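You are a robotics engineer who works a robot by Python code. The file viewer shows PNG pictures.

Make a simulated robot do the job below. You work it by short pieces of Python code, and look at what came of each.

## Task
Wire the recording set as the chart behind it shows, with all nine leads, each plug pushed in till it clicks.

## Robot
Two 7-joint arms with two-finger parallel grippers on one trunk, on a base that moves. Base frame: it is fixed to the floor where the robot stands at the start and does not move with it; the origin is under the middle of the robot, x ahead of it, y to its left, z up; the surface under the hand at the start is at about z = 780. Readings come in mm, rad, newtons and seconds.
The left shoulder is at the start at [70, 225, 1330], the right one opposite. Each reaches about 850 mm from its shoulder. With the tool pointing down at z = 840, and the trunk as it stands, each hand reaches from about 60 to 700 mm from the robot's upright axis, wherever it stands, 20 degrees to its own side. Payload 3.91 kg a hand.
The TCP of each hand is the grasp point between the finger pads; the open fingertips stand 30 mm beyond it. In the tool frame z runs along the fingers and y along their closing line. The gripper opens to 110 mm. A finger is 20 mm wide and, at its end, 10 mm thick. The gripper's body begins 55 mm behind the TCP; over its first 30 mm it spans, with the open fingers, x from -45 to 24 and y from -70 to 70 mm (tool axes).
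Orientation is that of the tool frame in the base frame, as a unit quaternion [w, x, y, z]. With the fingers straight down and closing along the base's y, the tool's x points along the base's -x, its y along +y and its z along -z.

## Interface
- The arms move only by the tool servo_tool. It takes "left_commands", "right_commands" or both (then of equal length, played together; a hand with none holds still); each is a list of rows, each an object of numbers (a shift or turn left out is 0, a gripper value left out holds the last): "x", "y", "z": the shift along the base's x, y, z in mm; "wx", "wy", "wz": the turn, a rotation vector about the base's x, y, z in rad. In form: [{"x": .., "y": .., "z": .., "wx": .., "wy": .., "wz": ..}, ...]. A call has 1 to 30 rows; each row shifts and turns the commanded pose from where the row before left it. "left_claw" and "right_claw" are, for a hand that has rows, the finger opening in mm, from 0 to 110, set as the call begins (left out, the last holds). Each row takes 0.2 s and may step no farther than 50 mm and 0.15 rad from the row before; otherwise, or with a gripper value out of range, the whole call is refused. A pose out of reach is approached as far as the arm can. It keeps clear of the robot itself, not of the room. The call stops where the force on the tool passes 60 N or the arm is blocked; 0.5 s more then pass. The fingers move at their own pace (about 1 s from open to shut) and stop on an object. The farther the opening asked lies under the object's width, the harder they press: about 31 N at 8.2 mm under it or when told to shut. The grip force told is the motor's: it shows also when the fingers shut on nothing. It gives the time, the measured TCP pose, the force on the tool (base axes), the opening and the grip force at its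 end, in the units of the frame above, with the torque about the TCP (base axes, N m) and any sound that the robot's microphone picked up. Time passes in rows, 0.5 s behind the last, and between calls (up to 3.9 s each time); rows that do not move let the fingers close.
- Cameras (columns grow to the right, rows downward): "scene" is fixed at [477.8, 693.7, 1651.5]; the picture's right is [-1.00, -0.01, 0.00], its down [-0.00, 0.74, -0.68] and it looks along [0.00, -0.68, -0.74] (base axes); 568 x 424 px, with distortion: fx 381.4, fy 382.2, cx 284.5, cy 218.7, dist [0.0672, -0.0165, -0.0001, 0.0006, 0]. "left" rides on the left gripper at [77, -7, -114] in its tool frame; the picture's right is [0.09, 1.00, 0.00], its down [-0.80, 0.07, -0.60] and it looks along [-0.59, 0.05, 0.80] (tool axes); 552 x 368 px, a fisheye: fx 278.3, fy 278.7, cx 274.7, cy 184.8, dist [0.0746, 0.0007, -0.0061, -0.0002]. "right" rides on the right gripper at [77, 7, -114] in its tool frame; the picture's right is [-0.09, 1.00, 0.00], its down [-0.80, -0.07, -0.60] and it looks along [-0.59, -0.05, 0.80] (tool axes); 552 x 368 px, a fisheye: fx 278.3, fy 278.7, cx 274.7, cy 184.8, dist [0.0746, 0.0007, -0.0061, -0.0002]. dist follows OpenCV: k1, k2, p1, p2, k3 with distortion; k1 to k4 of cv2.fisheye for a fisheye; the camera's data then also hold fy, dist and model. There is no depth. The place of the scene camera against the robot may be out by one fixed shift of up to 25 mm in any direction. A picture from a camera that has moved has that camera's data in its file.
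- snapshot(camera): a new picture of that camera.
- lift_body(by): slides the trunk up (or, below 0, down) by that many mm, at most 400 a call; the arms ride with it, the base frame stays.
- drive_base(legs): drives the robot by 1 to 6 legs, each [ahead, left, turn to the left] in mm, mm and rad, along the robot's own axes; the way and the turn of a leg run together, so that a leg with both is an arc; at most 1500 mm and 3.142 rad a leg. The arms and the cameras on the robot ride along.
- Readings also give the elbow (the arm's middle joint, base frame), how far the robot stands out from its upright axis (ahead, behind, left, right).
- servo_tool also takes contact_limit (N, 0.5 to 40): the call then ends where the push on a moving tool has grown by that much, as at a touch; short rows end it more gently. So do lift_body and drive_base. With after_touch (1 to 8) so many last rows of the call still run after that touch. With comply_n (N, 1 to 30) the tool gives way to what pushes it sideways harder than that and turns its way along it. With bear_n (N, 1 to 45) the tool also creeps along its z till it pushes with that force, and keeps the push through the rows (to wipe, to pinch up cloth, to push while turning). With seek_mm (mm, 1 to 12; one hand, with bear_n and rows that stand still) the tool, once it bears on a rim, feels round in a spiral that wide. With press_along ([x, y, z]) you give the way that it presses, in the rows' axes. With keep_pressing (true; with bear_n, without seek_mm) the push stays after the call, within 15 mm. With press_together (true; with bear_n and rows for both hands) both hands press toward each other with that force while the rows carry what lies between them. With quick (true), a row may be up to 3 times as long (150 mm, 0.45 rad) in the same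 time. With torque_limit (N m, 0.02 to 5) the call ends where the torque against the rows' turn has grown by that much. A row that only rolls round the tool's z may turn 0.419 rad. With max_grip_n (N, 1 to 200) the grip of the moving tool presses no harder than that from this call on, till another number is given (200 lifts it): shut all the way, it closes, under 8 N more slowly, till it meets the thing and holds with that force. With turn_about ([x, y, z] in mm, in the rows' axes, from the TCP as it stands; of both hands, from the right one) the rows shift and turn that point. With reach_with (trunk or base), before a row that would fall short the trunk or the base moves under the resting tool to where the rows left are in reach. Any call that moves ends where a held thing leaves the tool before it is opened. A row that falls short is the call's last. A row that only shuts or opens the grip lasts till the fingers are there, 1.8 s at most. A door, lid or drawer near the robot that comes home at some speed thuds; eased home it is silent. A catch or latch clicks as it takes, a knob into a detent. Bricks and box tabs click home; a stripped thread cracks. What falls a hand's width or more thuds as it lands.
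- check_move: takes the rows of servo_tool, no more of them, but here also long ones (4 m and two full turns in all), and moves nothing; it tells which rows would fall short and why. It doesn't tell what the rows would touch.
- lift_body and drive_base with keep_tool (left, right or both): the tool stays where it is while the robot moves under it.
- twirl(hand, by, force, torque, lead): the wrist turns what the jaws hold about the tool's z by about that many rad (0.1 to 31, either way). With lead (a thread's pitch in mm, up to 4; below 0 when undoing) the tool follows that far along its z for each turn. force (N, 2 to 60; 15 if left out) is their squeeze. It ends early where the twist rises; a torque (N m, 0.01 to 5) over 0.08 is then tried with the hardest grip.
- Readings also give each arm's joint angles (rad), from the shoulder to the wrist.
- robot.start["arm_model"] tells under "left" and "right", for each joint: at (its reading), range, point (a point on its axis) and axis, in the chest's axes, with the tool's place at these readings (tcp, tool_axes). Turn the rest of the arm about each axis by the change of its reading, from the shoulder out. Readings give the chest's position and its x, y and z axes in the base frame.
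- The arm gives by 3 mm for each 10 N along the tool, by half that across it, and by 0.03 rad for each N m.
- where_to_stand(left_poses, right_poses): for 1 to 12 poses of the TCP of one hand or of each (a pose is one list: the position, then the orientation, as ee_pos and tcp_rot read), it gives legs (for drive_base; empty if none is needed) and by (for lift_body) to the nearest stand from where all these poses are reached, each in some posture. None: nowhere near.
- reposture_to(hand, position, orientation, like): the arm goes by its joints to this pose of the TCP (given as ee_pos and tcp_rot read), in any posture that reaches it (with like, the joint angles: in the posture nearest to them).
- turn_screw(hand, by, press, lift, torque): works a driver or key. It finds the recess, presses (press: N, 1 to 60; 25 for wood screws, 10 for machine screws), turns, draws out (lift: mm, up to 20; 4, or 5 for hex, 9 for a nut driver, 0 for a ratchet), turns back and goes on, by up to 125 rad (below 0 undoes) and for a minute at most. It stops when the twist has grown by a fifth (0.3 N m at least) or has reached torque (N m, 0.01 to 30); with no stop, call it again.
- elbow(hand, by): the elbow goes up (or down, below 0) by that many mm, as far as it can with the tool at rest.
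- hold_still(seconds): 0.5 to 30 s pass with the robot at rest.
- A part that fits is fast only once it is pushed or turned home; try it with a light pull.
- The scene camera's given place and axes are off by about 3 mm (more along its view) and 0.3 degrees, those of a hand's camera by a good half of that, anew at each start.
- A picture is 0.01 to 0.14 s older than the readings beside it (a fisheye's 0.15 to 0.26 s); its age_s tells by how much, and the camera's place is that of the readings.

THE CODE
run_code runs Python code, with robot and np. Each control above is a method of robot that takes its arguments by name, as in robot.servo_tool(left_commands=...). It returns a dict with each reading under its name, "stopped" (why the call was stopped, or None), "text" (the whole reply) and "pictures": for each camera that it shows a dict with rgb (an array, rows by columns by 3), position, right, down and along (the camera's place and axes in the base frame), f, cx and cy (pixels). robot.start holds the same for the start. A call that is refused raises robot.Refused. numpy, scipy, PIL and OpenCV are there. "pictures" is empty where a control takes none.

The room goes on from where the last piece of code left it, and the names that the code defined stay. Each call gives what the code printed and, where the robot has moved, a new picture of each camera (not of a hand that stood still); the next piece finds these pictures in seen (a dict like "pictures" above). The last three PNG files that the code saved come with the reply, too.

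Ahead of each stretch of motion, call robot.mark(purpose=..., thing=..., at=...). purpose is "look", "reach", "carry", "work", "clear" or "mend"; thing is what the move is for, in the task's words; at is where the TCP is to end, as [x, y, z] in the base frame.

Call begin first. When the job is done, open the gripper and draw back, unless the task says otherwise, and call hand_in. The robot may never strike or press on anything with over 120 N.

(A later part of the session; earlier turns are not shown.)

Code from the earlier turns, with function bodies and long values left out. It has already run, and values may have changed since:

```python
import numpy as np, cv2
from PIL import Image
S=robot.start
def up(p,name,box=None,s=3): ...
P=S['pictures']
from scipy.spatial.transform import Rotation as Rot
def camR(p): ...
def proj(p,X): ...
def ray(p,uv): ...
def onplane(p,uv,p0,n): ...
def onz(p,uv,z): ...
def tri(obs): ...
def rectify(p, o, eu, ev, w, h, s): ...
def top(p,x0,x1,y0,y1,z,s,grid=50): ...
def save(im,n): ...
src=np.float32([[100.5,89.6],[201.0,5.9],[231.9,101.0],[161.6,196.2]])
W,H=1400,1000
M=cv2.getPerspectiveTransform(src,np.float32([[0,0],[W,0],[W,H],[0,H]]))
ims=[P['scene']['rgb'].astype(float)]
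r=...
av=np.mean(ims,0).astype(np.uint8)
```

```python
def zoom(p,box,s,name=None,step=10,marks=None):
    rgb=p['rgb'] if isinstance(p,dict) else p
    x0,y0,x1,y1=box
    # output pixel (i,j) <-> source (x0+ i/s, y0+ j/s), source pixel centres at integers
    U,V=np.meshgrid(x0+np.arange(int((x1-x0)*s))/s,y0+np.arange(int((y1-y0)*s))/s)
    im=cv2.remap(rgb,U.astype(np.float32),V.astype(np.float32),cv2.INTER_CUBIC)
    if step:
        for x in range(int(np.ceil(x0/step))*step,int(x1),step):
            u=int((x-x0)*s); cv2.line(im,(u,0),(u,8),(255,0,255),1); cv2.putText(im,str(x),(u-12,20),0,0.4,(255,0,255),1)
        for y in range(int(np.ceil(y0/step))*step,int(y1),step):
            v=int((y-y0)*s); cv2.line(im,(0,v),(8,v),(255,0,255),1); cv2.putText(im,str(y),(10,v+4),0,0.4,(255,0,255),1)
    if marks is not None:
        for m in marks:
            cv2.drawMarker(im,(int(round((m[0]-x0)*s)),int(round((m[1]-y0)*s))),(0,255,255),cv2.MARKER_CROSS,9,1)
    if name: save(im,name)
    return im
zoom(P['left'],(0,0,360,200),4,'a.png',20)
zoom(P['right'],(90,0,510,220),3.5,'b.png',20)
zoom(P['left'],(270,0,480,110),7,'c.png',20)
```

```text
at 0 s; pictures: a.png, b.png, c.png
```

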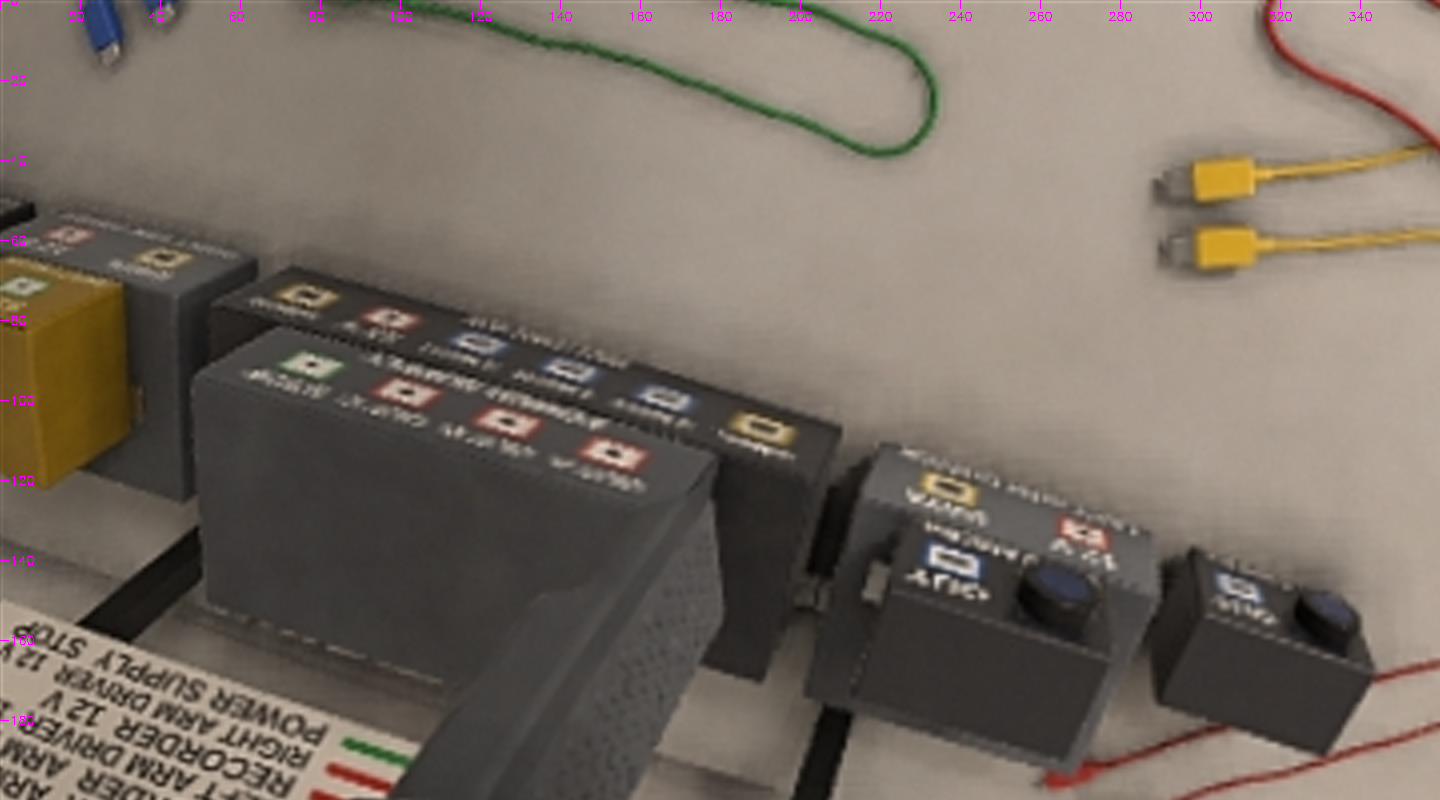

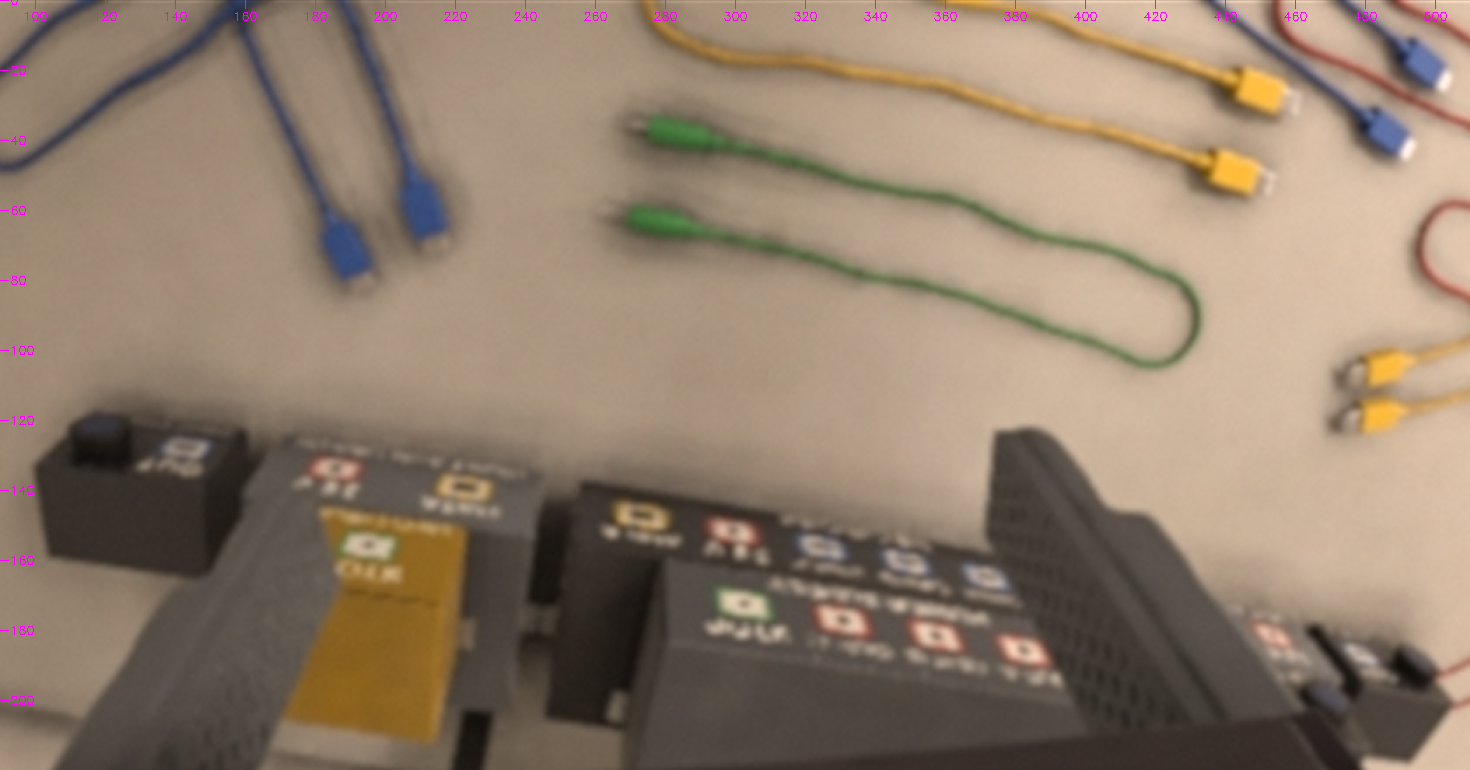

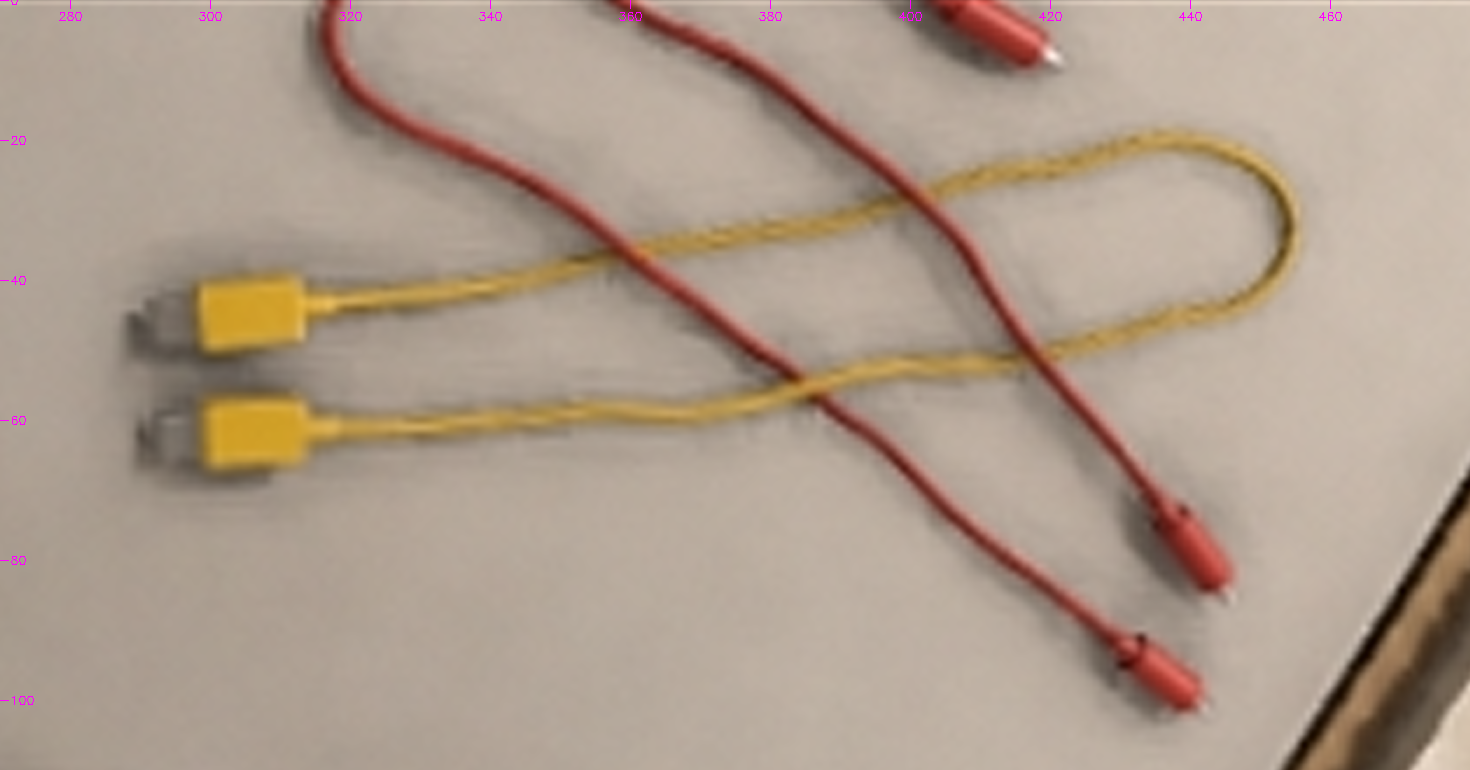

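```python
np.set_printoptions(precision=2,suppress=True,linewidth=170)
Lp={'RD12':(67/4,235/4),'RDdata':(163/4,258/4),'ARMR':(307/4,296/4),'REC12':(391/4,318/4),'CAMC':(478/4,343/4),'CAMB':(570/4,370/4),'CAMA':(665/4,398/4),'ARML':(763/4,428/4),
 'LDdata':(949/4,489/4),'LD12':(1084/4,533/4),'LCAM':(1237/4,587/4),'TCAM':(952/4,560/4),'OUTA':(614/4,453/4),'OUTB':(508/4,422/4),'OUTC':(407/4,393/4),'PSTOP':(311/4,365/4),'RSTOP':(24/4,287/4),
 'y1':(306,45),'y2':(306.5,62),'gl':(233.5,25),'b':(25,7)}
f=lambda u,v:(90+u/3.5,v/3.5)
Rp={'RCAM':f(185,447),'RD12':f(335,469),'RDdata':f(465,487),'ARMR':f(641,516),'REC12':f(733,531),'CAMC':f(821,546),'CAMB':f(906,561),'CAMA':f(987,577),'LD12':f(1271,635),'LCAM':f(1360,656),
 'OUTA':f(1023,650),'OUTB':f(936,635),'OUTC':f(842,620),'PSTOP':f(743,604),'RSTOP':f(369,545),'y1':f(1385,368),'y2':f(1380,416),'gl':f(1198,315),'b':f(348,253)}
T={}
for k in Lp:
    if k in Rp:
        X,e=tri([(P['left'],np.array(Lp[k])),(P['right'],np.array(Rp[k]))]);T[k]=X;print(k,X,e)
ks=['RD12','RDdata','ARMR','REC12','CAMC','CAMB','CAMA','LD12','LCAM']
A=np.array([T[k] for k in ks]); c=np.polyfit(A[:,1],A[:,0],1); print(c,np.degrees(np.arctan(c[0])))
ang=-np.arctan(c[0]); U=np.array([np.cos(ang),np.sin(ang),0]); V=np.array([-np.sin(ang),np.cos(ang),0]); Z=np.array([0,0,1.])
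for k in T: print(k,np.round([T[k]@U,T[k]@V,T[k][2]],1))
```

```text
RD12 [ 513.63 -510.43  821.49] [array([ 0.1, -0.2]), array([-0.1,  0.3])]
RDdata [ 532.86 -443.59  820.16] [array([ 0.1, -0.3]), array([-0.1,  0.4])]
ARMR [ 559.15 -353.48  819.96] [array([ 0.1, -0.3]), array([-0.1,  0.4])]
REC12 [ 572.47 -305.31  820.03] [array([ 0.1, -0.3]), array([-0.1,  0.4])]
CAMC [ 585.85 -257.89  820.35] [array([ 0.2, -0.5]), array([-0.1,  0.5])]
CAMB [ 599.29 -210.06  820.64] [array([ 0.2, -0.6]), array([-0.2,  0.6])]
CAMA [ 612.36 -162.19  822.06] [array([ 0.2, -0.5]), array([-0.1,  0.5])]
LD12 [670.82  41.15 821.47] [array([ 0.2, -0.4]), array([-0.1,  0.4])]
LCAM [692.03 119.4  825.15] [array([ 0.1, -0.3]), array([-0.1,  0.3])]
OUTA [ 613.3  -162.06  889.19] [array([ 0.1, -0.3]), array([-0.1,  0.3])]
OUTB [ 599.77 -209.7   889.28] [array([ 0.2, -0.4]), array([-0.1,  0.4])]
OUTC [ 586.64 -257.67  888.94] [array([ 0.1, -0.3]), array([-0.1,  0.4])]
PSTOP [ 572.76 -305.63  889.13] [array([ 0.1, -0.2]), array([-0.1,  0.3])]
RSTOP [ 524.42 -477.63  887.63] [array([ 0.1, -0.2]), array([-0.1,  0.3])]
y1 [499.98  89.73 797.02] [array([ 0.5, -1.1]), array([-0.4,  1. ])]
y2 [530.44  94.43 798.45] [array([ 0.5, -1.1]), array([-0.4,  0.9])]
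gl [474.8  -40.71 786.86] [array([ 0.7, -1.8]), array([-0.6,  1.6])]
b [ 409.62 -486.58  792.78] [array([ 0.2, -0.6]), array([-0.2,  0.7])]
[  0.28 658.71] 15.816760241523431
RD12 [ 633.3 -351.1  821.5]
RDdata [ 633.6 -281.6  820.2]
ARMR [ 634.3 -187.7  820. ]
REC12 [ 634.  -137.7  820. ]
CAMC [634.  -88.4 820.3]
CAMB [633.9 -38.8 820.6]
CAMA [633.4  10.9 822.1]
LD12 [634.2 222.4 821.5]
LCAM [633.3 303.5 825.2]
OUTA [634.2  11.2 889.2]
OUTB [634.2 -38.3 889.3]
OUTC [634.7 -88.  888.9]
PSTOP [ 634.4 -137.9  889.1]
RSTOP [ 634.7 -316.6  887.6]
y1 [456.6 222.6 797. ]
y2 [484.6 235.4 798.5]
gl [467.9  90.2 786.9]
b [ 526.7 -356.5  792.8]
at 0 s; pictures: none, as the robot has not moved
```

```python
from scipy.optimize import least_squares
AM=S['arm_model']
def fk(hand,q,full=False):
    m=AM[hand]; R=np.eye(3); t=np.zeros(3); pts=[]; axs=[]
    for i in range(7):
        a=np.array(m['axis'][i]);a=a/np.linalg.norm(a);p=np.array(m['point'][i])
        pts.append(R@p+t); axs.append(R@a)
        Ri=Rot.from_rotvec(a*(q[i]-m['at'][i])).as_matrix()
        t=t+R@(p-Ri@p); R=R@Ri
    pos=R@np.array(m['tcp'])+t; Rt=R@np.array(m['tool_axes']).T
    return (pos,Rt,np.array(pts),np.array(axs)) if full else (pos,Rt)
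def ik(hand,pos,Rt,q0,it=80,center=0.05):
    lo,hi=np.array(AM[hand]['range']).T; q=np.clip(np.array(q0,float),lo,hi); mid=(lo+hi)/2; rng=(hi-lo)/2
    for k in range(it):
        p,R,pts,axs=fk(hand,q,True)
        e=np.r_[(pos-p)/300,Rot.from_matrix(Rt@R.T).as_rotvec()]
        J=np.vstack([np.cross(axs,p-pts).T/300,axs.T])
        Jp=J.T@np.linalg.inv(J@J.T+1e-3*np.eye(6))
        dq=Jp@e
        if k<it-10:
            g=-((q-mid)/rng)**5/rng
            dq+=center*8*(np.eye(7)-Jp@J)@g
        n=np.abs(dq).max()
        if n>0.3: dq*=0.3/n
        q=np.clip(q+dq,lo,hi)
    p,R=fk(hand,q)
    err=np.linalg.norm(pos-p)+300*np.linalg.norm(Rot.from_matrix(Rt@R.T).as_rotvec())
    return q,err,np.minimum(q-lo,hi-q).min()
def Rtool(h,t,cfg):
    H=np.array([np.cos(h),np.sin(h),0]); z=np.sin(t)*H-np.cos(t)*Z; x=np.cos(t)*H+np.sin(t)*Z
    if cfg=='under': x=-x
    return np.stack([x,np.cross(z,x),z],1)
def W(u,v,z): return u*U+v*V+z*Z
def UV(X): X=np.asarray(X,float); return np.array([X@U,X@V,X[2]])
for hand in['left','right']:
    p,R,pts,axs=fk(hand,np.array([0,0,0,0,0,0,0.]),True); print(hand,p,'\n',R,'\n',pts,'\n',axs)
rs=np.random.RandomState(0)
def best(hand,pos,Rt,chest,n=8):
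    lo,hi=np.array(AM[hand]['range']).T; b=None
    for i in range(n):
        q,e,m=ik(hand,pos-chest,Rt,lo+(hi-lo)*(0.15+0.7*rs.rand(7)),50)
        if e<3 and (b is None or m>b[1]): b=(q,m)
    return b
import time;t0=time.time()
for cz in [1330,1180]:
  for cfg,t in [('under',25),('top',45)]:
    for v in [300,100,-100,-300,-450]:
        Rt=Rtool(ang,np.radians(t),cfg); pos=W(615,v,820)-30*Rt[:,2]
        b=best('left',pos,Rt,np.array([4,0,cz]))
        print(cz,cfg,v,None if b is None else (b[0],round(b[1],2)))
print(time.time()-t0)
```

```text
left [  68.28  225.84 -849.94] 
 [[-1. -0.  0.]
 [-0.  1. -0.]
 [-0. -0. -1.]] 
 [[  64.9   156.8     0.2 ]
 [  64.9   226.8     0.1 ]
 [  65.25  226.76  -89.89]
 [  86.06  226.56 -299.82]
 [  67.14  226.09 -584.91]
 [  67.42  226.03 -659.94]
 [  67.7   225.94 -714.94]] 
 [[ 0. -1.  0.]
 [ 1. -0.  0.]
 [-0.  0.  1.]
 [ 0. -1.  0.]
 [ 1.  0.  0.]
 [ 0. -1.  0.]
 [-0.  0.  1.]]
right [  68.06 -224.2  -849.27] 
 [[-1.  0.  0.]
 [ 0.  1. -0.]
 [-0. -0. -1.]] 
 [[  64.9  -153.1     0.7 ]
 [  64.9  -223.1     0.8 ]
 [  65.29 -223.18  -89.18]
 [  86.02 -223.45 -299.14]
 [  67.14 -223.87 -584.23]
 [  67.39 -223.95 -659.26]
 [  67.57 -224.02 -714.27]] 
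 [[ 0. -1.  0.]
 [-1.  0. -0.]
 [ 0. -0. -1.]
 [-0. -1.  0.]
 [-1.  0. -0.]
 [-0. -1.  0.]
 [ 0. -0. -1.]]
1330 under 300 (array([ 1.02,  0.31, -1.36,  0.81, -0.74, -0.39,  1.49]), np.float64(0.71))
1330 under 100 (array([ 0.78, -0.08, -0.99,  0.77, -0.52, -0.87,  1.16]), np.float64(0.32))
1330 under -100 None
1330 under -300 None
1330 under -450 None
1330 top 300 (array([ 0.89,  0.51, -1.5 ,  1.12, -0.19, -0.42, -1.72]), np.float64(0.91))
1330 top 100 (array([ 0.8 ,  0.12, -1.48,  1.04, -0.09, -0.73, -1.8 ]), np.float64(0.53))
1330 top -100 None
1330 top -300 None
1330 top -450 None
1180 under 300 (array([ 0.62,  0.02, -0.11,  1.23, -0.82, -1.36,  0.65]), np.float64(0.42))
1180 under 100 (array([ 0.92, -0.04, -0.81,  1.05, -1.11, -1.11,  1.6 ]), np.float64(0.35))
1180 under -100 None
1180 under -300 None
1180 under -450 None
1180 top 300 (array([ 1.1 ,  0.7 , -1.4 ,  1.51, -0.56, -0.58, -1.49]), np.float64(0.91))
1180 top 100 (array([ 1.1 ,  0.26, -1.46,  1.42, -0.64, -0.9 , -1.28]), np.float64(0.66))
1180 top -100 (array([ 0.84, -0.33, -1.3 ,  0.98, -0.09, -1.12, -1.95]), np.float64(0.07))
1180 top -300 None
1180 top -450 None
7.2981507778167725
at 0 s; pictures: none, as the robot has not moved
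```

```python
def rodr(a,th):
    K=np.array([[0,-a[2],a[1]],[a[2],0,-a[0]],[-a[1],a[0],0]])
    return np.eye(3)+np.sin(th)[:,None,None]*K+(1-np.cos(th))[:,None,None]*(K@K)
def fkb(hand,q):
    m=AM[hand];n=len(q);R=np.tile(np.eye(3),(n,1,1));t=np.zeros((n,3));pts=[];axs=[]
    for i in range(7):
        a=np.array(m['axis'][i]);a=a/np.linalg.norm(a);p=np.array(m['point'][i])
        pts.append(R@p+t);axs.append(R@a);Ri=rodr(a,q[:,i]-m['at'][i])
        t=t+np.einsum('nij,nj->ni',R,p-Ri@p);R=R@Ri
    return R@np.array(m['tcp'])+t,R@np.array(m['tool_axes']).T,np.stack(pts,1),np.stack(axs,1)
def ikb(hand,pos,Rt,q0,it=50):
    lo,hi=np.array(AM[hand]['range']).T;mid=(lo+hi)/2;rng=(hi-lo)/2
    q=np.tile(q0,(len(pos),1)).astype(float) if np.ndim(q0)==1 else q0.copy()
    for k in range(it):
        p,R,pts,axs=fkb(hand,q)
        e=np.c_[(pos-p)/300,Rot.from_matrix(Rt@R.transpose(0,2,1)).as_rotvec()]
        J=np.concatenate([np.cross(axs,p[:,None]-pts)/300,axs],2).transpose(0,2,1)
        Jp=J.transpose(0,2,1)@np.linalg.inv(J@J.transpose(0,2,1)+1e-3*np.eye(6))
        dq=np.einsum('nij,nj->ni',Jp,e)
        if k<it-8: dq+=0.4*np.einsum('nij,nj->ni',np.eye(7)-Jp@J,-((q-mid)/rng)**5/rng)
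        n=np.abs(dq).max(1,keepdims=True);dq*=np.minimum(1,0.3/np.maximum(n,1e-9));q=np.clip(q+dq,lo,hi)
    p,R,pts,_=fkb(hand,q)
    err=np.linalg.norm(pos-p,axis=1)+300*np.linalg.norm(Rot.from_matrix(Rt@R.transpose(0,2,1)).as_rotvec(),axis=1)
    mar=np.minimum(q-lo,hi-q); mar[:,3]-=0.3
    return q,err,mar.min(1)
TILT=np.radians(25)
SV={'LCAM':303.5,'LD12':222,'LDdata':153,'ARML':61,'CAMA':11,'CAMB':-39,'CAMC':-88,'REC12':-138,'ARMR':-188,'RDdata':-282,'RD12':-351,'RCAM':-433,'TCAM':165,'OUTA':11,'OUTB':-38,'OUTC':-88,'PSTOP':-138,'RSTOP':-317}
UP=['TCAM','OUTA','OUTB','OUTC','PSTOP','RSTOP']
PL={'R1a':(841,295,-49),'R1b':(808,265,-49),'R2a':(438,517,80),'R2b':(401,500,73),'R3a':(306,362,91),'R3b':(259,362,91),'Y1a':(485,235,-66),'Y1b':(457,223,-66),
'Y2a':(384,83,94),'Y2b':(339,80,94),'B1a':(333,165,81),'B1b':(288,170,81),'B2a':(502,-322,24),'B2b':(527,-357,24),'B3a':(337,-310,119),'B3b':(301,-336,119),'Ga':(485,-200,-89),'Gb':(439,-203,-89)}
def tgt(k):
    if k in SV: u,v,z,h=618,SV[k],(889 if k in UP else 820),0
    else: u,v,h=PL[k]; z=788
    Rt=Rtool(np.radians(h),TILT,'under'); return np.array([u,v,z])-30*Rt[:,2],Rt   # table frame
def margins(hand,keys,stands):
    pos=[];Rs=[]
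    for (ub,vb,yaw,cz) in stands:
        Rb=Rot.from_euler('z',yaw,degrees=True).as_matrix()
        for k in keys:
            p,Rt=tgt(k); pos.append(Rb.T@(p-np.array([ub,vb,cz]))-[5,0,0]); Rs.append(Rb.T@Rt)
    pos=np.array(pos);Rs=np.array(Rs); sg=1 if hand=='left' else -1
    out=np.full(len(pos),-1.)
    for q0 in ([0.6,0.4,-0.6*sg,1.3,-0.4*sg,-1.0,0.8*sg],[0.3,0.9,-0.9*sg,1.6,-0.5*sg,-0.6,0.0],[0.3,0.5,0.2*sg,1.5,0,-1,0]):
        q,e,m=ikb(hand,pos,Rs,np.array(q0)); out=np.maximum(out,np.where(e<3,m,-1))
    return out.reshape(len(stands),len(keys))
keys=list(SV)[:12]+['TCAM','OUTC','RSTOP']+[k for k in PL if k[-1]=='a' or k in('R3b','B3b')]
t0=time.time()
for hand in ['left','right']:
  print(hand,' '*16,' '.join(k[:5].rjust(5) for k in keys))
  st=[(ub,vb,0,cz) for ub in [0,80] for cz in [1300,1200] for vb in [150,0,-150,-300]]
  Mx=margins(hand,keys,st)
  for s,m in zip(st,Mx): print(str(s).ljust(22),' '.join(('%.2f'%x if x>=0 else '-').rjust(5) for x in m))
print(time.time()-t0)
```

```text
left                   LCAM  LD12 LDdat  ARML  CAMA  CAMB  CAMC REC12  ARMR RDdat  RD12  RCAM  TCAM  OUTC RSTOP   R1a   R2a   R3a   R3b   Y1a   Y2a   B1a   B2a   B3a   B3b    Ga
(0, 150, 0, 1300)       0.71  0.59  0.46  0.23  0.03     -     -     -     -     -     -     -  0.46     -     -     -  0.47  0.18  0.19  0.50  0.14  0.08     -     -     -     -
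(0, 0, 0, 1300)         0.67  0.76  0.71  0.57  0.48  0.37  0.23  0.04     -     -     -     -  0.59  0.25     -     -  0.66  0.26  0.16  0.53  0.08  0.18     -     -     -  0.14
(0, -150, 0, 1300)      0.69  0.62  0.67  0.75  0.73  0.65  0.57  0.48  0.37  0.07     -     -  0.51  0.53  0.01     -  0.73  0.43  0.33  0.50  0.19  0.27     -     -     -  0.42
(0, -300, 0, 1300)      0.07  0.49  0.69  0.62  0.67  0.72  0.76  0.73  0.65  0.49  0.34  0.06  0.63  0.61  0.40     -     -  0.76  0.68  0.19  0.38  0.38  0.47  0.05     -  0.46
(0, 150, 0, 1200)       0.52  0.48  0.40  0.24  0.12     -     -     -     -     -     -     -  0.34     -     -     -  0.21     -     -  0.45     -     -     -     -     -     -
(0, 0, 0, 1200)         0.51  0.50  0.52  0.47  0.41  0.34  0.24  0.12     -     -     -     -  0.36  0.18     -     -  0.38     -     -  0.44     -     -     -     -     -  0.28
(0, -150, 0, 1200)      0.57  0.49  0.51  0.50  0.52  0.50  0.47  0.42  0.34  0.14     -     -  0.36  0.37  0.02     -  0.59  0.16  0.06  0.40     -     -  0.05     -     -  0.45
(0, -300, 0, 1200)      0.40  0.65  0.57  0.51  0.52  0.50  0.50  0.52  0.50  0.42  0.32  0.13  0.39  0.36  0.29     -  0.20  0.49  0.45  0.35  0.12  0.11  0.33  0.07  0.01  0.44
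(80, 150, 0, 1300)      0.58  0.65  0.57  0.37  0.23  0.05     -     -     -     -     -     -  0.52     -     -     -  0.35  0.14  0.08  0.45  0.04  0.03     -     -     -     -
(80, 0, 0, 1300)        0.59  0.58  0.58  0.66  0.59  0.49  0.37  0.23  0.05     -     -     -  0.43  0.35     -     -  0.51  0.10  0.04  0.47  0.04  0.17     -     -     -  0.32
(80, -150, 0, 1300)     0.61  0.59  0.59  0.58  0.58  0.61  0.66  0.59  0.49  0.25     -     -  0.43  0.52  0.15     -  0.86  0.26  0.18  0.62  0.19  0.11  0.11     -     -  0.46
(80, -300, 0, 1300)     0.53  0.67  0.61  0.58  0.58  0.59  0.58  0.58  0.61  0.60  0.46  0.25  0.50  0.41  0.48     -  0.18  0.63  0.58  0.51  0.27  0.20  0.49  0.08  0.00  0.50
(80, 150, 0, 1200)      0.36  0.45  0.44  0.32  0.21  0.08     -     -     -     -     -     -  0.27     -     -     -  0.07     -     -  0.19     -     -     -     -     -     -
(80, 0, 0, 1200)        0.34  0.34  0.36  0.45  0.44  0.41  0.32  0.21  0.08     -     -     -  0.25  0.29     -     -  0.26     -     -  0.21     -     -     -     -     -  0.39
(80, -150, 0, 1200)     0.45  0.40  0.34  0.34  0.36  0.40  0.45  0.44  0.41  0.23  0.04     -  0.27  0.27  0.10     -  0.56     -     -  0.47     -     -  0.14     -     -  0.46
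(80, -300, 0, 1200)     0.54  0.47  0.45  0.39  0.35  0.34  0.34  0.36  0.40  0.44  0.39  0.23  0.33  0.26  0.27     -  0.60  0.39  0.34  0.34     -     -  0.23  0.08  0.00  0.30
right                   LCAM  LD12 LDdat  ARML  CAMA  CAMB  CAMC REC12  ARMR RDdat  RD12  RCAM  TCAM  OUTC RSTOP   R1a   R2a   R3a   R3b   Y1a   Y2a   B1a   B2a   B3a   B3b    Ga
(0, 150, 0, 1300)          -  0.25  0.37  0.47  0.51  0.54  0.56  0.59  0.62  0.70  0.57  0.23  0.33  0.47  0.67     -     -  0.30  0.35  0.05  0.41  0.35  0.40  0.26  0.26  0.41
(0, 0, 0, 1300)            -     -     -  0.28  0.36  0.42  0.47  0.51  0.54  0.59  0.63  0.70  0.03  0.43  0.51     -     -     -     -     -  0.23  0.40  0.42  0.34  0.34  0.26
(0, -150, 0, 1300)         -     -     -     -     -  0.15  0.28  0.36  0.42  0.50  0.54  0.59     -  0.26  0.46     -     -     -     -     -  0.18  0.03  0.56  0.39  0.39  0.24
(0, -300, 0, 1300)         -     -     -     -     -     -     -     -  0.15  0.35  0.44  0.50     -     -  0.37     -     -     -     -     -     -     -  0.55  0.42  0.42     -
(0, 150, 0, 1200)       0.07  0.24  0.33  0.41  0.43  0.43  0.43  0.43  0.46  0.56  0.65  0.60  0.30  0.36  0.40     -     -  0.09  0.18  0.12  0.11  0.10  0.44  0.21  0.25  0.13
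(0, 0, 0, 1200)            -     -  0.07  0.25  0.32  0.38  0.41  0.43  0.43  0.43  0.47  0.56  0.02  0.37  0.36     -     -     -     -     -  0.06  0.16  0.42  0.20  0.19  0.00
(0, -150, 0, 1200)         -     -     -     -  0.05  0.17  0.25  0.32  0.38  0.43  0.43  0.43     -  0.22  0.36     -     -     -     -     -     -     -  0.18  0.24  0.13     -
(0, -300, 0, 1200)         -     -     -     -     -     -     -  0.05  0.16  0.32  0.39  0.43     -     -  0.34     -     -     -     -     -     -     -  0.40  0.31  0.17     -
(80, 150, 0, 1300)      0.17  0.35  0.47  0.55  0.55  0.53  0.54  0.57  0.58  0.61  0.64  0.60  0.45  0.37  0.45     -     -  0.39  0.44  0.18  0.31  0.23  0.41  0.32  0.38  0.37
(80, 0, 0, 1300)           -     -  0.17  0.37  0.46  0.51  0.55  0.55  0.53  0.57  0.58  0.61  0.15  0.48  0.35     -     -     -     -     -  0.28  0.51  0.43  0.40  0.38  0.19
(80, -150, 0, 1300)        -     -     -     -  0.15  0.28  0.37  0.45  0.51  0.56  0.53  0.57     -  0.37  0.40     -     -     -     -     -  0.25  0.10  0.32  0.27  0.20  0.11
(80, -300, 0, 1300)        -     -     -     -     -     -     -  0.15  0.27  0.45  0.53  0.56     -  0.01  0.49     -     -     -     -     -     -     -  0.41  0.36  0.25  0.01
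(80, 150, 0, 1200)      0.17  0.35  0.44  0.42  0.37  0.34  0.33  0.34  0.31  0.34  0.46  0.53  0.27  0.23  0.26     -     -  0.25  0.33     -  0.00     -  0.44  0.30  0.34  0.10
(80, 0, 0, 1200)           -     -  0.17  0.37  0.44  0.45  0.42  0.37  0.34  0.35  0.31  0.34  0.11  0.27  0.26     -     -     -     -     -  0.18  0.27  0.17  0.13  0.10     -
(80, -150, 0, 1200)        -     -     -  0.01  0.15  0.27  0.37  0.44  0.45  0.37  0.34  0.35     -  0.28  0.24     -     -     -     -     -  0.04  0.05  0.05     -     -     -
(80, -300, 0, 1200)        -     -     -     -     -     -  0.01  0.14  0.26  0.44  0.45  0.37     -     -  0.26     -     -     -     -     -     -     -  0.18  0.08     -     -
4.433809757232666
at 0 s; pictures: none, as the robot has not moved
```

```python
for hand,yaws in [('left',[0,-15,-30,-45]),('right',[-15,0,16,30])]:
  print(hand,' '*16,' '.join(k[:5].rjust(5) for k in keys))
  st=[(ub,vb,y,cz) for (ub,vb) in [(0,0),(30,-100)] for cz in [1330,1250] for y in yaws]
  Mx=margins(hand,keys,st)
  for s,m in zip(st,Mx): print(str(s).ljust(22),' '.join(('%.2f'%x if x>=0 else '-').rjust(5) for x in m))
zoom(P['scene'],(290,90,410,280),6.5,'a.png',20)
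zoom(P['scene'],(330,0,568,424),3,'b.png',20)
```

```text
left                   LCAM  LD12 LDdat  ARML  CAMA  CAMB  CAMC REC12  ARMR RDdat  RD12  RCAM  TCAM  OUTC RSTOP   R1a   R2a   R3a   R3b   Y1a   Y2a   B1a   B2a   B3a   B3b    Ga
(0, 0, 0, 1330)         0.76  0.81  0.71  0.57  0.47  0.35  0.19     -     -     -     -     -  0.66  0.26     -     -  0.72  0.36  0.26  0.55  0.17  0.26     -     -     -  0.08
(0, 0, -15, 1330)       0.70  0.74  0.74  0.80  0.71  0.63  0.53  0.41  0.24     -     -     -  0.57  0.53     -     -  0.71  0.29  0.20  0.65  0.21  0.28     -     -     -  0.51
(0, 0, -30, 1330)       0.66  0.59  0.57  0.60  0.65  0.72  0.75  0.67  0.57  0.23     -     -  0.41  0.59  0.25     -  0.59  0.21  0.15  0.51  0.22  0.21     -     -     -  0.56
(0, 0, -45, 1330)       0.58  0.52  0.45  0.46  0.49  0.54  0.61  0.70  0.71  0.62  0.30     -  0.33  0.45  0.58     -  0.52  0.21  0.17  0.53  0.22  0.18  0.38  0.04     -  0.65
(0, 0, 0, 1250)         0.54  0.64  0.64  0.55  0.47  0.37  0.26  0.11     -     -     -     -  0.46  0.23     -     -  0.53  0.10  0.00  0.48     -  0.06     -     -     -  0.21
(0, 0, -15, 1250)       0.50  0.56  0.55  0.63  0.64  0.61  0.53  0.43  0.31     -     -     -  0.40  0.44     -     -  0.51  0.05     -  0.42  0.22  0.07     -     -     -  0.39
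(0, 0, -30, 1250)       0.42  0.37  0.39  0.43  0.47  0.55  0.56  0.55  0.56  0.37     -     -  0.26  0.36  0.29     -  0.46     -     -  0.31  0.21     -  0.14     -     -  0.44
(0, 0, -45, 1250)       0.40  0.32  0.25  0.28  0.28  0.35  0.43  0.51  0.51  0.54  0.51     -  0.11  0.29  0.40     -  0.49     -     -  0.30  0.11     -  0.36  0.04     -  0.47
(30, -100, 0, 1330)     0.65  0.72  0.80  0.77  0.69  0.61  0.52  0.41  0.27     -     -     -  0.57  0.50     -     -  0.89  0.38  0.29  0.57  0.21  0.32     -     -     -  0.48
(30, -100, -15, 1330)   0.82  0.70  0.65  0.63  0.65  0.69  0.74  0.66  0.56  0.32     -     -  0.50  0.60  0.25     -  0.82  0.31  0.24  0.72  0.23  0.21  0.11     -     -  0.52
(30, -100, -30, 1330)   0.70  0.61  0.51  0.46  0.48  0.50  0.55  0.62  0.72  0.60  0.43     -  0.38  0.39  0.53     -  0.65  0.30  0.26  0.63  0.27  0.17  0.40  0.10  0.01  0.61
(30, -100, -45, 1330)   0.58  0.55  0.47  0.37  0.35  0.37  0.40  0.45  0.52  0.67  0.67  0.51  0.33  0.26  0.50     -  0.60  0.37  0.36  0.68  0.23  0.11  0.47  0.26  0.25  0.44
(30, -100, 0, 1250)     0.53  0.48  0.58  0.63  0.63  0.57  0.50  0.40  0.30  0.01     -     -  0.38  0.39     -     -  0.68  0.14  0.05  0.50  0.01  0.06     -     -     -  0.42
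(30, -100, -15, 1250)   0.61  0.51  0.46  0.44  0.47  0.52  0.58  0.58  0.55  0.35  0.14     -  0.35  0.39  0.24     -  0.66  0.08     -  0.45  0.18     -  0.19     -     -  0.45
(30, -100, -30, 1250)   0.50  0.36  0.34  0.28  0.32  0.32  0.37  0.44  0.52  0.52  0.46  0.23  0.17  0.22  0.36     -  0.66  0.06  0.04  0.41  0.06     -  0.30  0.09     -  0.38
(30, -100, -45, 1250)   0.53  0.37  0.30  0.21  0.17  0.17  0.25  0.26  0.34  0.47  0.48  0.53  0.16  0.11  0.29     -  0.60  0.14  0.13  0.52     -     -  0.23  0.31  0.30  0.20
right                   LCAM  LD12 LDdat  ARML  CAMA  CAMB  CAMC REC12  ARMR RDdat  RD12  RCAM  TCAM  OUTC RSTOP   R1a   R2a   R3a   R3b   Y1a   Y2a   B1a   B2a   B3a   B3b    Ga
(0, 0, -15, 1330)          -     -     -     -  0.01  0.17  0.28  0.35  0.41  0.48  0.50  0.36     -  0.28  0.48     -     -     -     -     -  0.29  0.24  0.61  0.34  0.34  0.32
(0, 0, 0, 1330)            -     -     -  0.26  0.36  0.43  0.48  0.52  0.56  0.61  0.65  0.66     -  0.45  0.56     -     -     -     -     -  0.36  0.43  0.55  0.36  0.37  0.36
(0, 0, 16, 1330)           -  0.08  0.34  0.48  0.53  0.57  0.59  0.60  0.62  0.64  0.68  0.73  0.33  0.55  0.53     -     -  0.13  0.14     -  0.38  0.58  0.47  0.58  0.33  0.32
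(0, 0, 30, 1330)           -  0.41  0.50  0.59  0.60  0.59  0.55  0.54  0.55  0.60  0.64  0.68  0.51  0.40  0.45     -     -  0.36  0.35  0.12  0.45  0.42  0.46  0.14  0.08  0.34
(0, 0, -15, 1250)          -     -     -     -  0.11  0.21  0.28  0.33  0.38  0.45  0.50  0.57     -  0.22  0.38     -     -     -     -     -     -  0.15  0.40  0.33  0.30  0.20
(0, 0, 0, 1250)            -     -  0.06  0.27  0.35  0.40  0.44  0.47  0.48  0.52  0.57  0.64  0.04  0.41  0.42     -     -     -     -     -  0.00  0.28  0.23  0.28  0.27  0.12
(0, 0, 16, 1250)           -  0.21  0.35  0.51  0.53  0.55  0.53  0.49  0.49  0.49  0.52  0.63  0.32  0.43  0.42     -     -  0.13  0.13     -     -  0.38  0.41  0.21  0.22  0.10
(0, 0, 30, 1250)        0.27  0.42  0.55  0.57  0.50  0.43  0.38  0.34  0.35  0.40  0.47  0.59  0.38  0.25  0.34     -     -  0.30  0.30  0.20  0.20  0.21  0.34  0.26  0.32  0.12
(30, -100, -15, 1330)      -     -     -     -     -     -  0.14  0.25  0.34  0.44  0.50  0.55     -  0.17  0.42     -     -     -     -     -  0.10  0.00  0.61  0.38  0.38  0.20
(30, -100, 0, 1330)        -     -     -     -  0.19  0.31  0.39  0.46  0.51  0.57  0.60  0.64     -  0.38  0.50     -     -     -     -     -  0.33  0.21  0.57  0.40  0.41  0.27
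(30, -100, 16, 1330)       -     -  0.00  0.35  0.43  0.50  0.55  0.59  0.60  0.58  0.61  0.64  0.11  0.56  0.42     -     -     -     -     -  0.52  0.42  0.42  0.38  0.32  0.21
(30, -100, 30, 1330)       -  0.01  0.36  0.51  0.57  0.61  0.57  0.51  0.46  0.46  0.51  0.58  0.36  0.43  0.31     -     -  0.00     -     -  0.57  0.57  0.36  0.18  0.10  0.22
(30, -100, -15, 1250)      -     -     -     -     -  0.06  0.17  0.25  0.31  0.39  0.43  0.48     -  0.13  0.32     -     -     -     -     -  0.02  0.01  0.42  0.37  0.35  0.13
(30, -100, 0, 1250)        -     -     -  0.09  0.21  0.31  0.38  0.43  0.48  0.48  0.48  0.51     -  0.36  0.41     -     -     -     -     -  0.12  0.18  0.36  0.29  0.21  0.04
(30, -100, 16, 1250)       -     -  0.16  0.37  0.45  0.52  0.57  0.51  0.45  0.38  0.42  0.43  0.13  0.38  0.28     -     -     -     -     -  0.15  0.34  0.22  0.14  0.11  0.00
(30, -100, 30, 1250)       -  0.24  0.39  0.53  0.53  0.50  0.41  0.33  0.28  0.25  0.32  0.35  0.39  0.26  0.15     -     -  0.08  0.06     -  0.12  0.42  0.13  0.09  0.06  0.01
at 0 s; pictures: a.png, b.png
```

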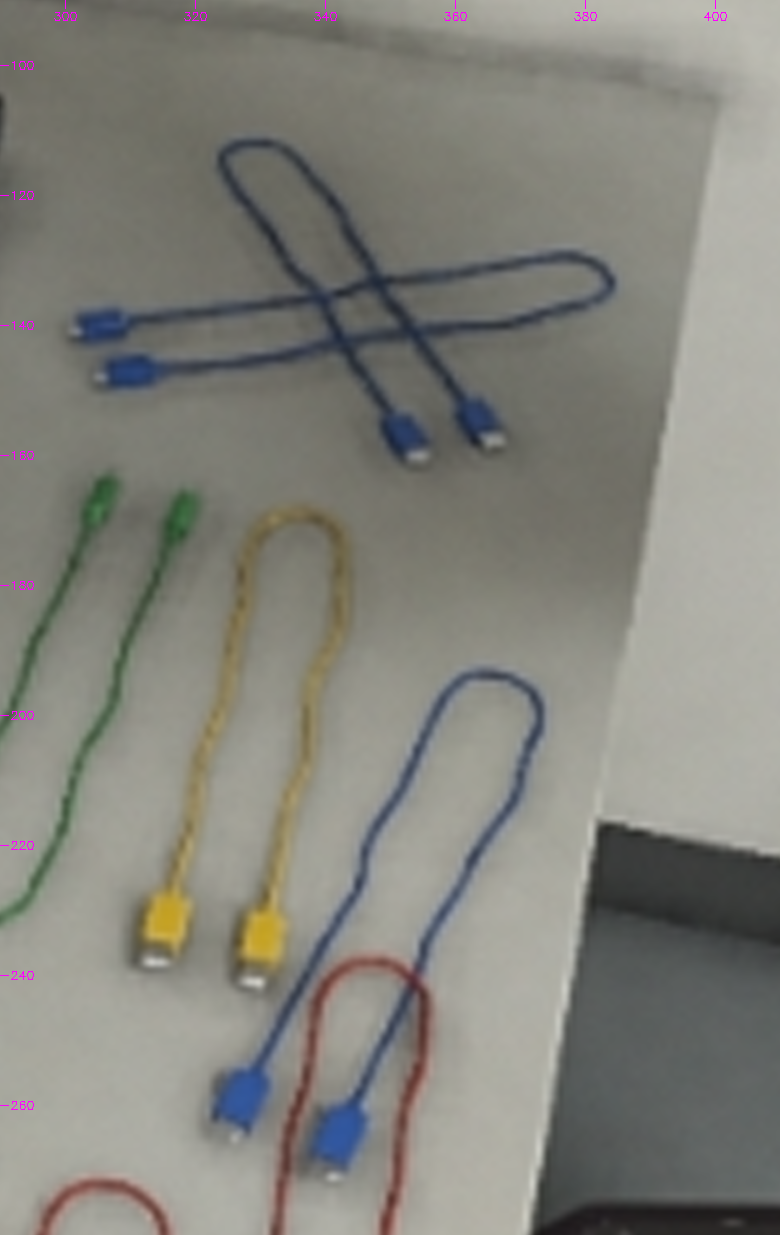

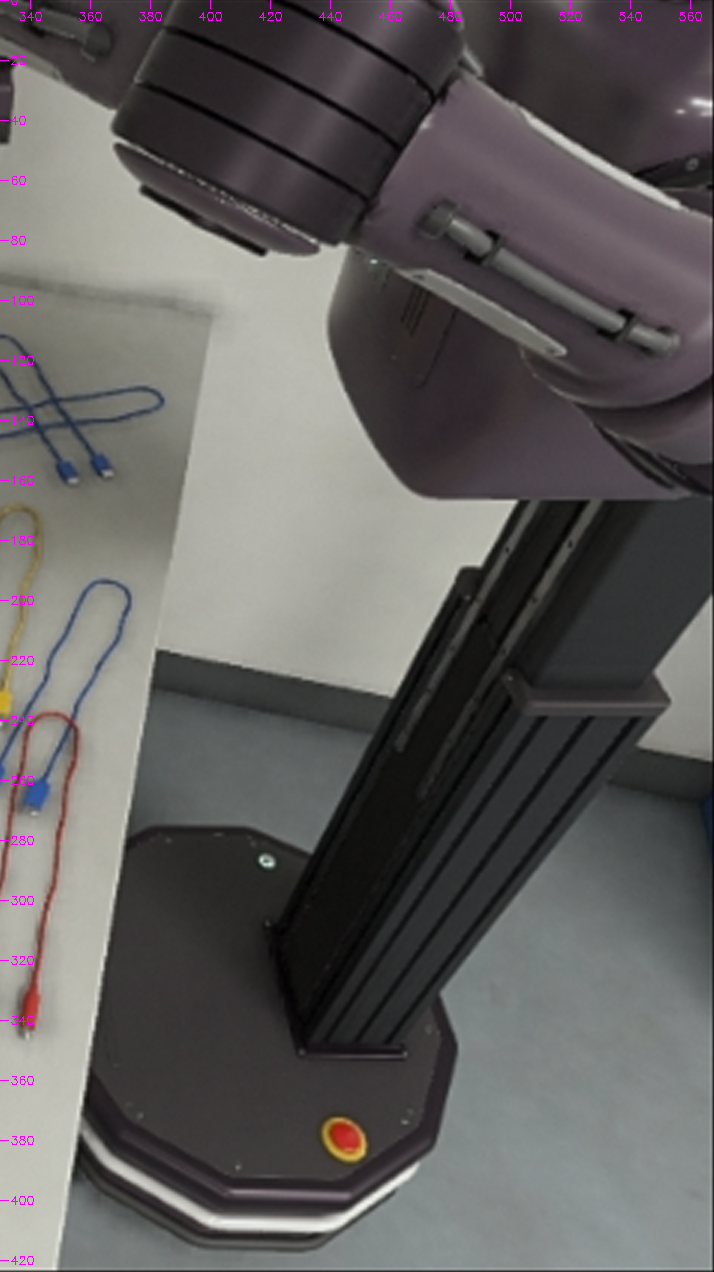

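```python
last=S
CAMOFF={'left':np.array([77,-7,-114.]),'right':np.array([77,7,-114.])}
def q2R(q): return Rot.from_quat([q[1],q[2],q[3],q[0]]).as_matrix()
def R2q(R): x,y,z,w=Rot.from_matrix(R).as_quat(); return [float(w),float(x),float(y),float(z)]
def pose(hand,r=None):
    r=r or last; return np.array(r[hand+'_ee_pos'],float),q2R(r[hand+'_tcp_rot'])
def tochest(pos,Rt,r=None):
    r=r or last; C=np.array(r['chest axes']).T; return C.T@(pos-np.array(r['chest position'])),C.T@Rt
def gpose(F,h,t=None):
    # F: fingertip centre (base frame), h heading in base frame
    Rt=Rtool(h,TILT if t is None else t,'under'); return np.asarray(F)-30*Rt[:,2],Rt
def postures(hand,pos,Rt,n=40):
    p,R=tochest(pos,Rt); lo,hi=np.array(AM[hand]['range']).T
    q,e,m=ikb(hand,np.tile(p,(n,1)),np.tile(R,(n,1,1)),lo+(hi-lo)*(0.1+0.8*rs.rand(n,7)),80)
    out=[]
    for i in np.argsort(-m):
        if e[i]<3 and all(np.abs(q[i]-o[0]).max()>0.3 for o in out): out.append((q[i],m[i]))
    return out
print(S['left_tcp_rot'],S['left_ee_pos'])
for nm,(F,h) in {'Y1a hi':(W(485,235,788)+[0,0,0],ang+np.radians(-66)),'LDdata':(W(618,153,820),ang),'ARML':(W(618,61,820),ang)}.items():
    p,R=gpose(F,h)
    if 'hi' in nm: p=p-140*R[:,2]; p1,R1=p,R
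    print(nm,p)
    for q,m in postures('left',p,R): print('  ',q,round(m,2),fk('left',q,True)[2][3]+S['chest position'])
q1=postures('left',p1,R1)[0][0]
qa=np.array(S['left_joint angles'])
for s in np.linspace(0,1,8):
    p,R,pts,_=fk('left',qa+(q1-qa)*s,True); print(UV(p+S['chest position']),R[:,2],UV(pts[3]+S['chest position']))
```

```text
[-0.001, -0.001, 1.0, 0.002] [510.8, 35.2, 1200.2]
Y1a hi [520.46 165.02 942.07]
   [ 1.31  0.82 -1.68  1.51 -0.95  0.15  0.81] 0.52 [ 281.04  431.75 1273.12]
   [ 0.3  -0.24  0.15  1.56  0.61 -1.86 -2.1 ] 0.15 [ 176.    157.77 1057.76]
   [ 1.83 -0.31  2.57  1.48  1.05  0.08  2.16] 0.0 [ 352.84  145.47 1388.28]
LDdata [624.1  -17.78 847.19]
   [ 0.89  0.04 -1.16  0.79 -0.68 -0.71  1.39] 0.45 [ 308.92  221.03 1149.04]
   [ 0.75  0.01 -0.89  0.83 -0.54 -0.87  1.06] 0.42 [ 284.03  214.88 1120.36]
   [ 0.64 -0.04 -0.7   0.87 -0.35 -0.96  0.74] 0.36 [ 260.73  200.7  1100.04]
ARML [ 599.03 -106.3   847.19]
   [ 0.85 -0.18 -1.09  0.64 -0.52 -0.82  1.25] 0.22 [ 294.75  153.87 1145.28]
   [ 0.74 -0.2  -0.9   0.7  -0.33 -0.93  0.94] 0.2 [ 274.46  150.8  1124.08]
[ 476.5   174.88 1204.92] [ 0.01 -0.   -1.  ] [ 241.96  351.49 1475.03]
[ 485.13  184.65 1169.7 ] [-0.02 -0.1  -1.  ] [ 244.22  378.28 1444.29]
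[ 490.73  196.42 1133.5 ] [-0.04 -0.19 -0.98] [ 241.26  403.06 1412.58]
[ 492.97  210.75 1096.43] [-0.04 -0.27 -0.96] [ 233.02  425.63 1380.98]
[ 491.34  228.08 1058.61] [-0.03 -0.33 -0.94] [ 219.7   445.86 1350.58]
[ 485.28  248.74 1020.27] [-0.01 -0.38 -0.92] [ 201.66  463.69 1322.41]
[474.15 272.88 981.79] [ 0.03 -0.41 -0.91] [ 179.44  479.09 1297.44]
[457.35 300.51 943.8 ] [ 0.06 -0.42 -0.91] [ 153.79  492.12 1276.49]
at 0 s; pictures: none, as the robot has not moved
```

```python
from scipy.spatial.transform import Slerp
from scipy.interpolate import PchipInterpolator
LOG=[]
def mkrows(p0,R0,wps,vmax=35,wmax=0.12,nmin=2,ease=True,via_rot=None):
    ps=[np.array(p0,float)]+[np.array(w[0],float) for w in wps]; Rs=[R0]+[w[1] for w in wps]
    rv=[Rot.from_matrix(Rs[i+1]@Rs[i].T).as_rotvec() for i in range(len(wps))]
    d=np.array([max(np.linalg.norm(ps[i+1]-ps[i])/vmax,np.linalg.norm(rv[i])/wmax,1e-3) for i in range(len(wps))])
    s=np.r_[0,np.cumsum(d)]
    fp=PchipInterpolator(s,np.array(ps),axis=0); sl=Slerp(s,Rot.from_matrix(np.array(Rs)))
    n=max(nmin,int(np.ceil(s[-1]))+(1 if ease else 0))
    while True:
        w=np.ones(n)
        if ease and n>=3: w[0]=0.55; w[-1]=0.4
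        if ease and n>=7: w[1]=0.9; w[-2]=0.8
        ss=np.clip(np.r_[0,np.cumsum(w)]/w.sum()*s[-1],0,s[-1])
        Pn=fp(ss); Rn=sl(ss); dp=np.diff(Pn,axis=0); dr=(Rn[1:]*Rn[:-1].inv()).as_rotvec()
        if np.linalg.norm(dp,axis=1).max()<min(49,vmax*1.35) and np.linalg.norm(dr,axis=1).max()<0.148: break
        n+=1
    return [dict(x=float(a[0]),y=float(a[1]),z=float(a[2]),wx=float(b[0]),wy=float(b[1]),wz=float(b[2])) for a,b in zip(dp,dr)]
def brief(r,hand):
    p,R=pose(hand,r)
    print('t',r['time_s'],'stopped:',r['stopped'],'| UVZ',UV(p),'F',r[hand+'_force'],'w',r[hand+'_width'],'g',r[hand+'_finger_force'],'q',np.array(r[hand+'_joint angles']))
    for l in r['text'].split('\n'):
        if not l.startswith(('left_','right_','time_s','trunk t','robot x','stands','chest')): print('   ',l)
def servo(hand,rows,claw=None,**kw):
    global last
    a={hand+'_commands':rows}
    if claw is not None: a[hand+'_claw']=float(claw)
    r=robot.servo_tool(**a,**kw); last=r; brief(r,hand); return r
def check(hand,rows):
    r=robot.check_move(**{hand+'_commands':rows}); return r['text']
def go(hand,wps,claw=None,vmax=35,wmax=0.12,nmin=2,tail=0,**kw):
    p0,R0=pose(hand); rows=mkrows(p0,R0,wps,vmax,wmax,nmin)+[{'x':0}]*tail
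    while rows:
        r=servo(hand,rows[:30],claw,**kw); rows=rows[30:]
        if r['stopped']: break
    p,R=pose(hand); print('   miss',UV(p-wps[-1][0]),Rot.from_matrix(R@wps[-1][1].T).as_rotvec()*1000)
    return r
def shot(hand,tag):
    r=robot.snapshot(camera=hand); pc=r['pictures'][hand]; pc=dict(pc); pc['tcp'],pc['Rt']=pose(hand); pc['tag']=tag; pc['hand']=hand; pc['w']=last[hand+'_width']; LOG.append(pc); return pc
def mark(purpose,thing,at): robot.mark(purpose=purpose,thing=thing,at=[float(round(x,1)) for x in at])
p1,R1=gpose(W(485,235,786),ang+np.radians(-66)); p1=p1-110*R1[:,2]
p0,R0=pose('left'); print(check('left',mkrows(p0,R0,[(p1,R1)])))
mark('reach','yellow lead, first plug',p1)
r=go('left',[(p1,R1)],claw=26)
print(r['text']); print(r['pictures'].keys())
pc=shot('left','Y1a hi'); up(pc,'a.png',None,2.7)
```

```text
every row is in reach
t 3.9 stopped: None | UVZ [460.2  289.18 914.1 ] F [-0.1, -0.5, 0.4] w 26.6 g 0.1 q [ 1.58  0.7  -2.2   1.52 -0.58  0.28  1.03]
    left joints allow a turn about the tool's z of: [4.189, -2.269]
   miss [-0.73  0.13  1.22] [-4.1   4.56 -3.3 ]
time_s: 3.9
left_ee_pos: [521.6, 152.8, 914.1]
left_tcp_rot: [0.163, 0.64, 0.737, -0.145]
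left_force: [-0.1, -0.5, 0.4]
left_torque: [0.0, 0.05, 0.0]
left_width: 26.6
left_finger_force: 0.1
left_joint angles: [1.583, 0.698, -2.201, 1.52, -0.576, 0.281, 1.028]
left_elbow: [311.7, 408.1, 1325.0]
right_ee_pos: [387.6, -334.0, 1158.1]
right_tcp_rot: [-0.001, 0.0, 1.0, 0.0]
right_force: [-0.4, -0.8, -0.4]
right_torque: [-0.02, -0.03, -0.01]
right_width: 110.1
right_finger_force: 0.2
right_joint angles: [-0.209, 2.258, 0.209, 2.168, -1.11, 0.508, 2.438]
right_elbow: [130.4, -453.8, 1513.5]
left joints allow a turn about the tool's z of: [4.189, -2.269]
trunk travel left (down, up): [-825.0, 115.0]
robot x, y, heading: [-1.6, -0.1, 0.003]
stands out: [577.0, 265.0, 486.0, 536.0]
chest position: [4.6, -0.2, 1330.6]
chest axes: [[1.0, 0.0, -0.0038], [0.0, 1.0, 0.0004], [0.0038, -0.0004, 1.0]]
dict_keys([])
at 4 s; pictures: scene, left, a.png
```

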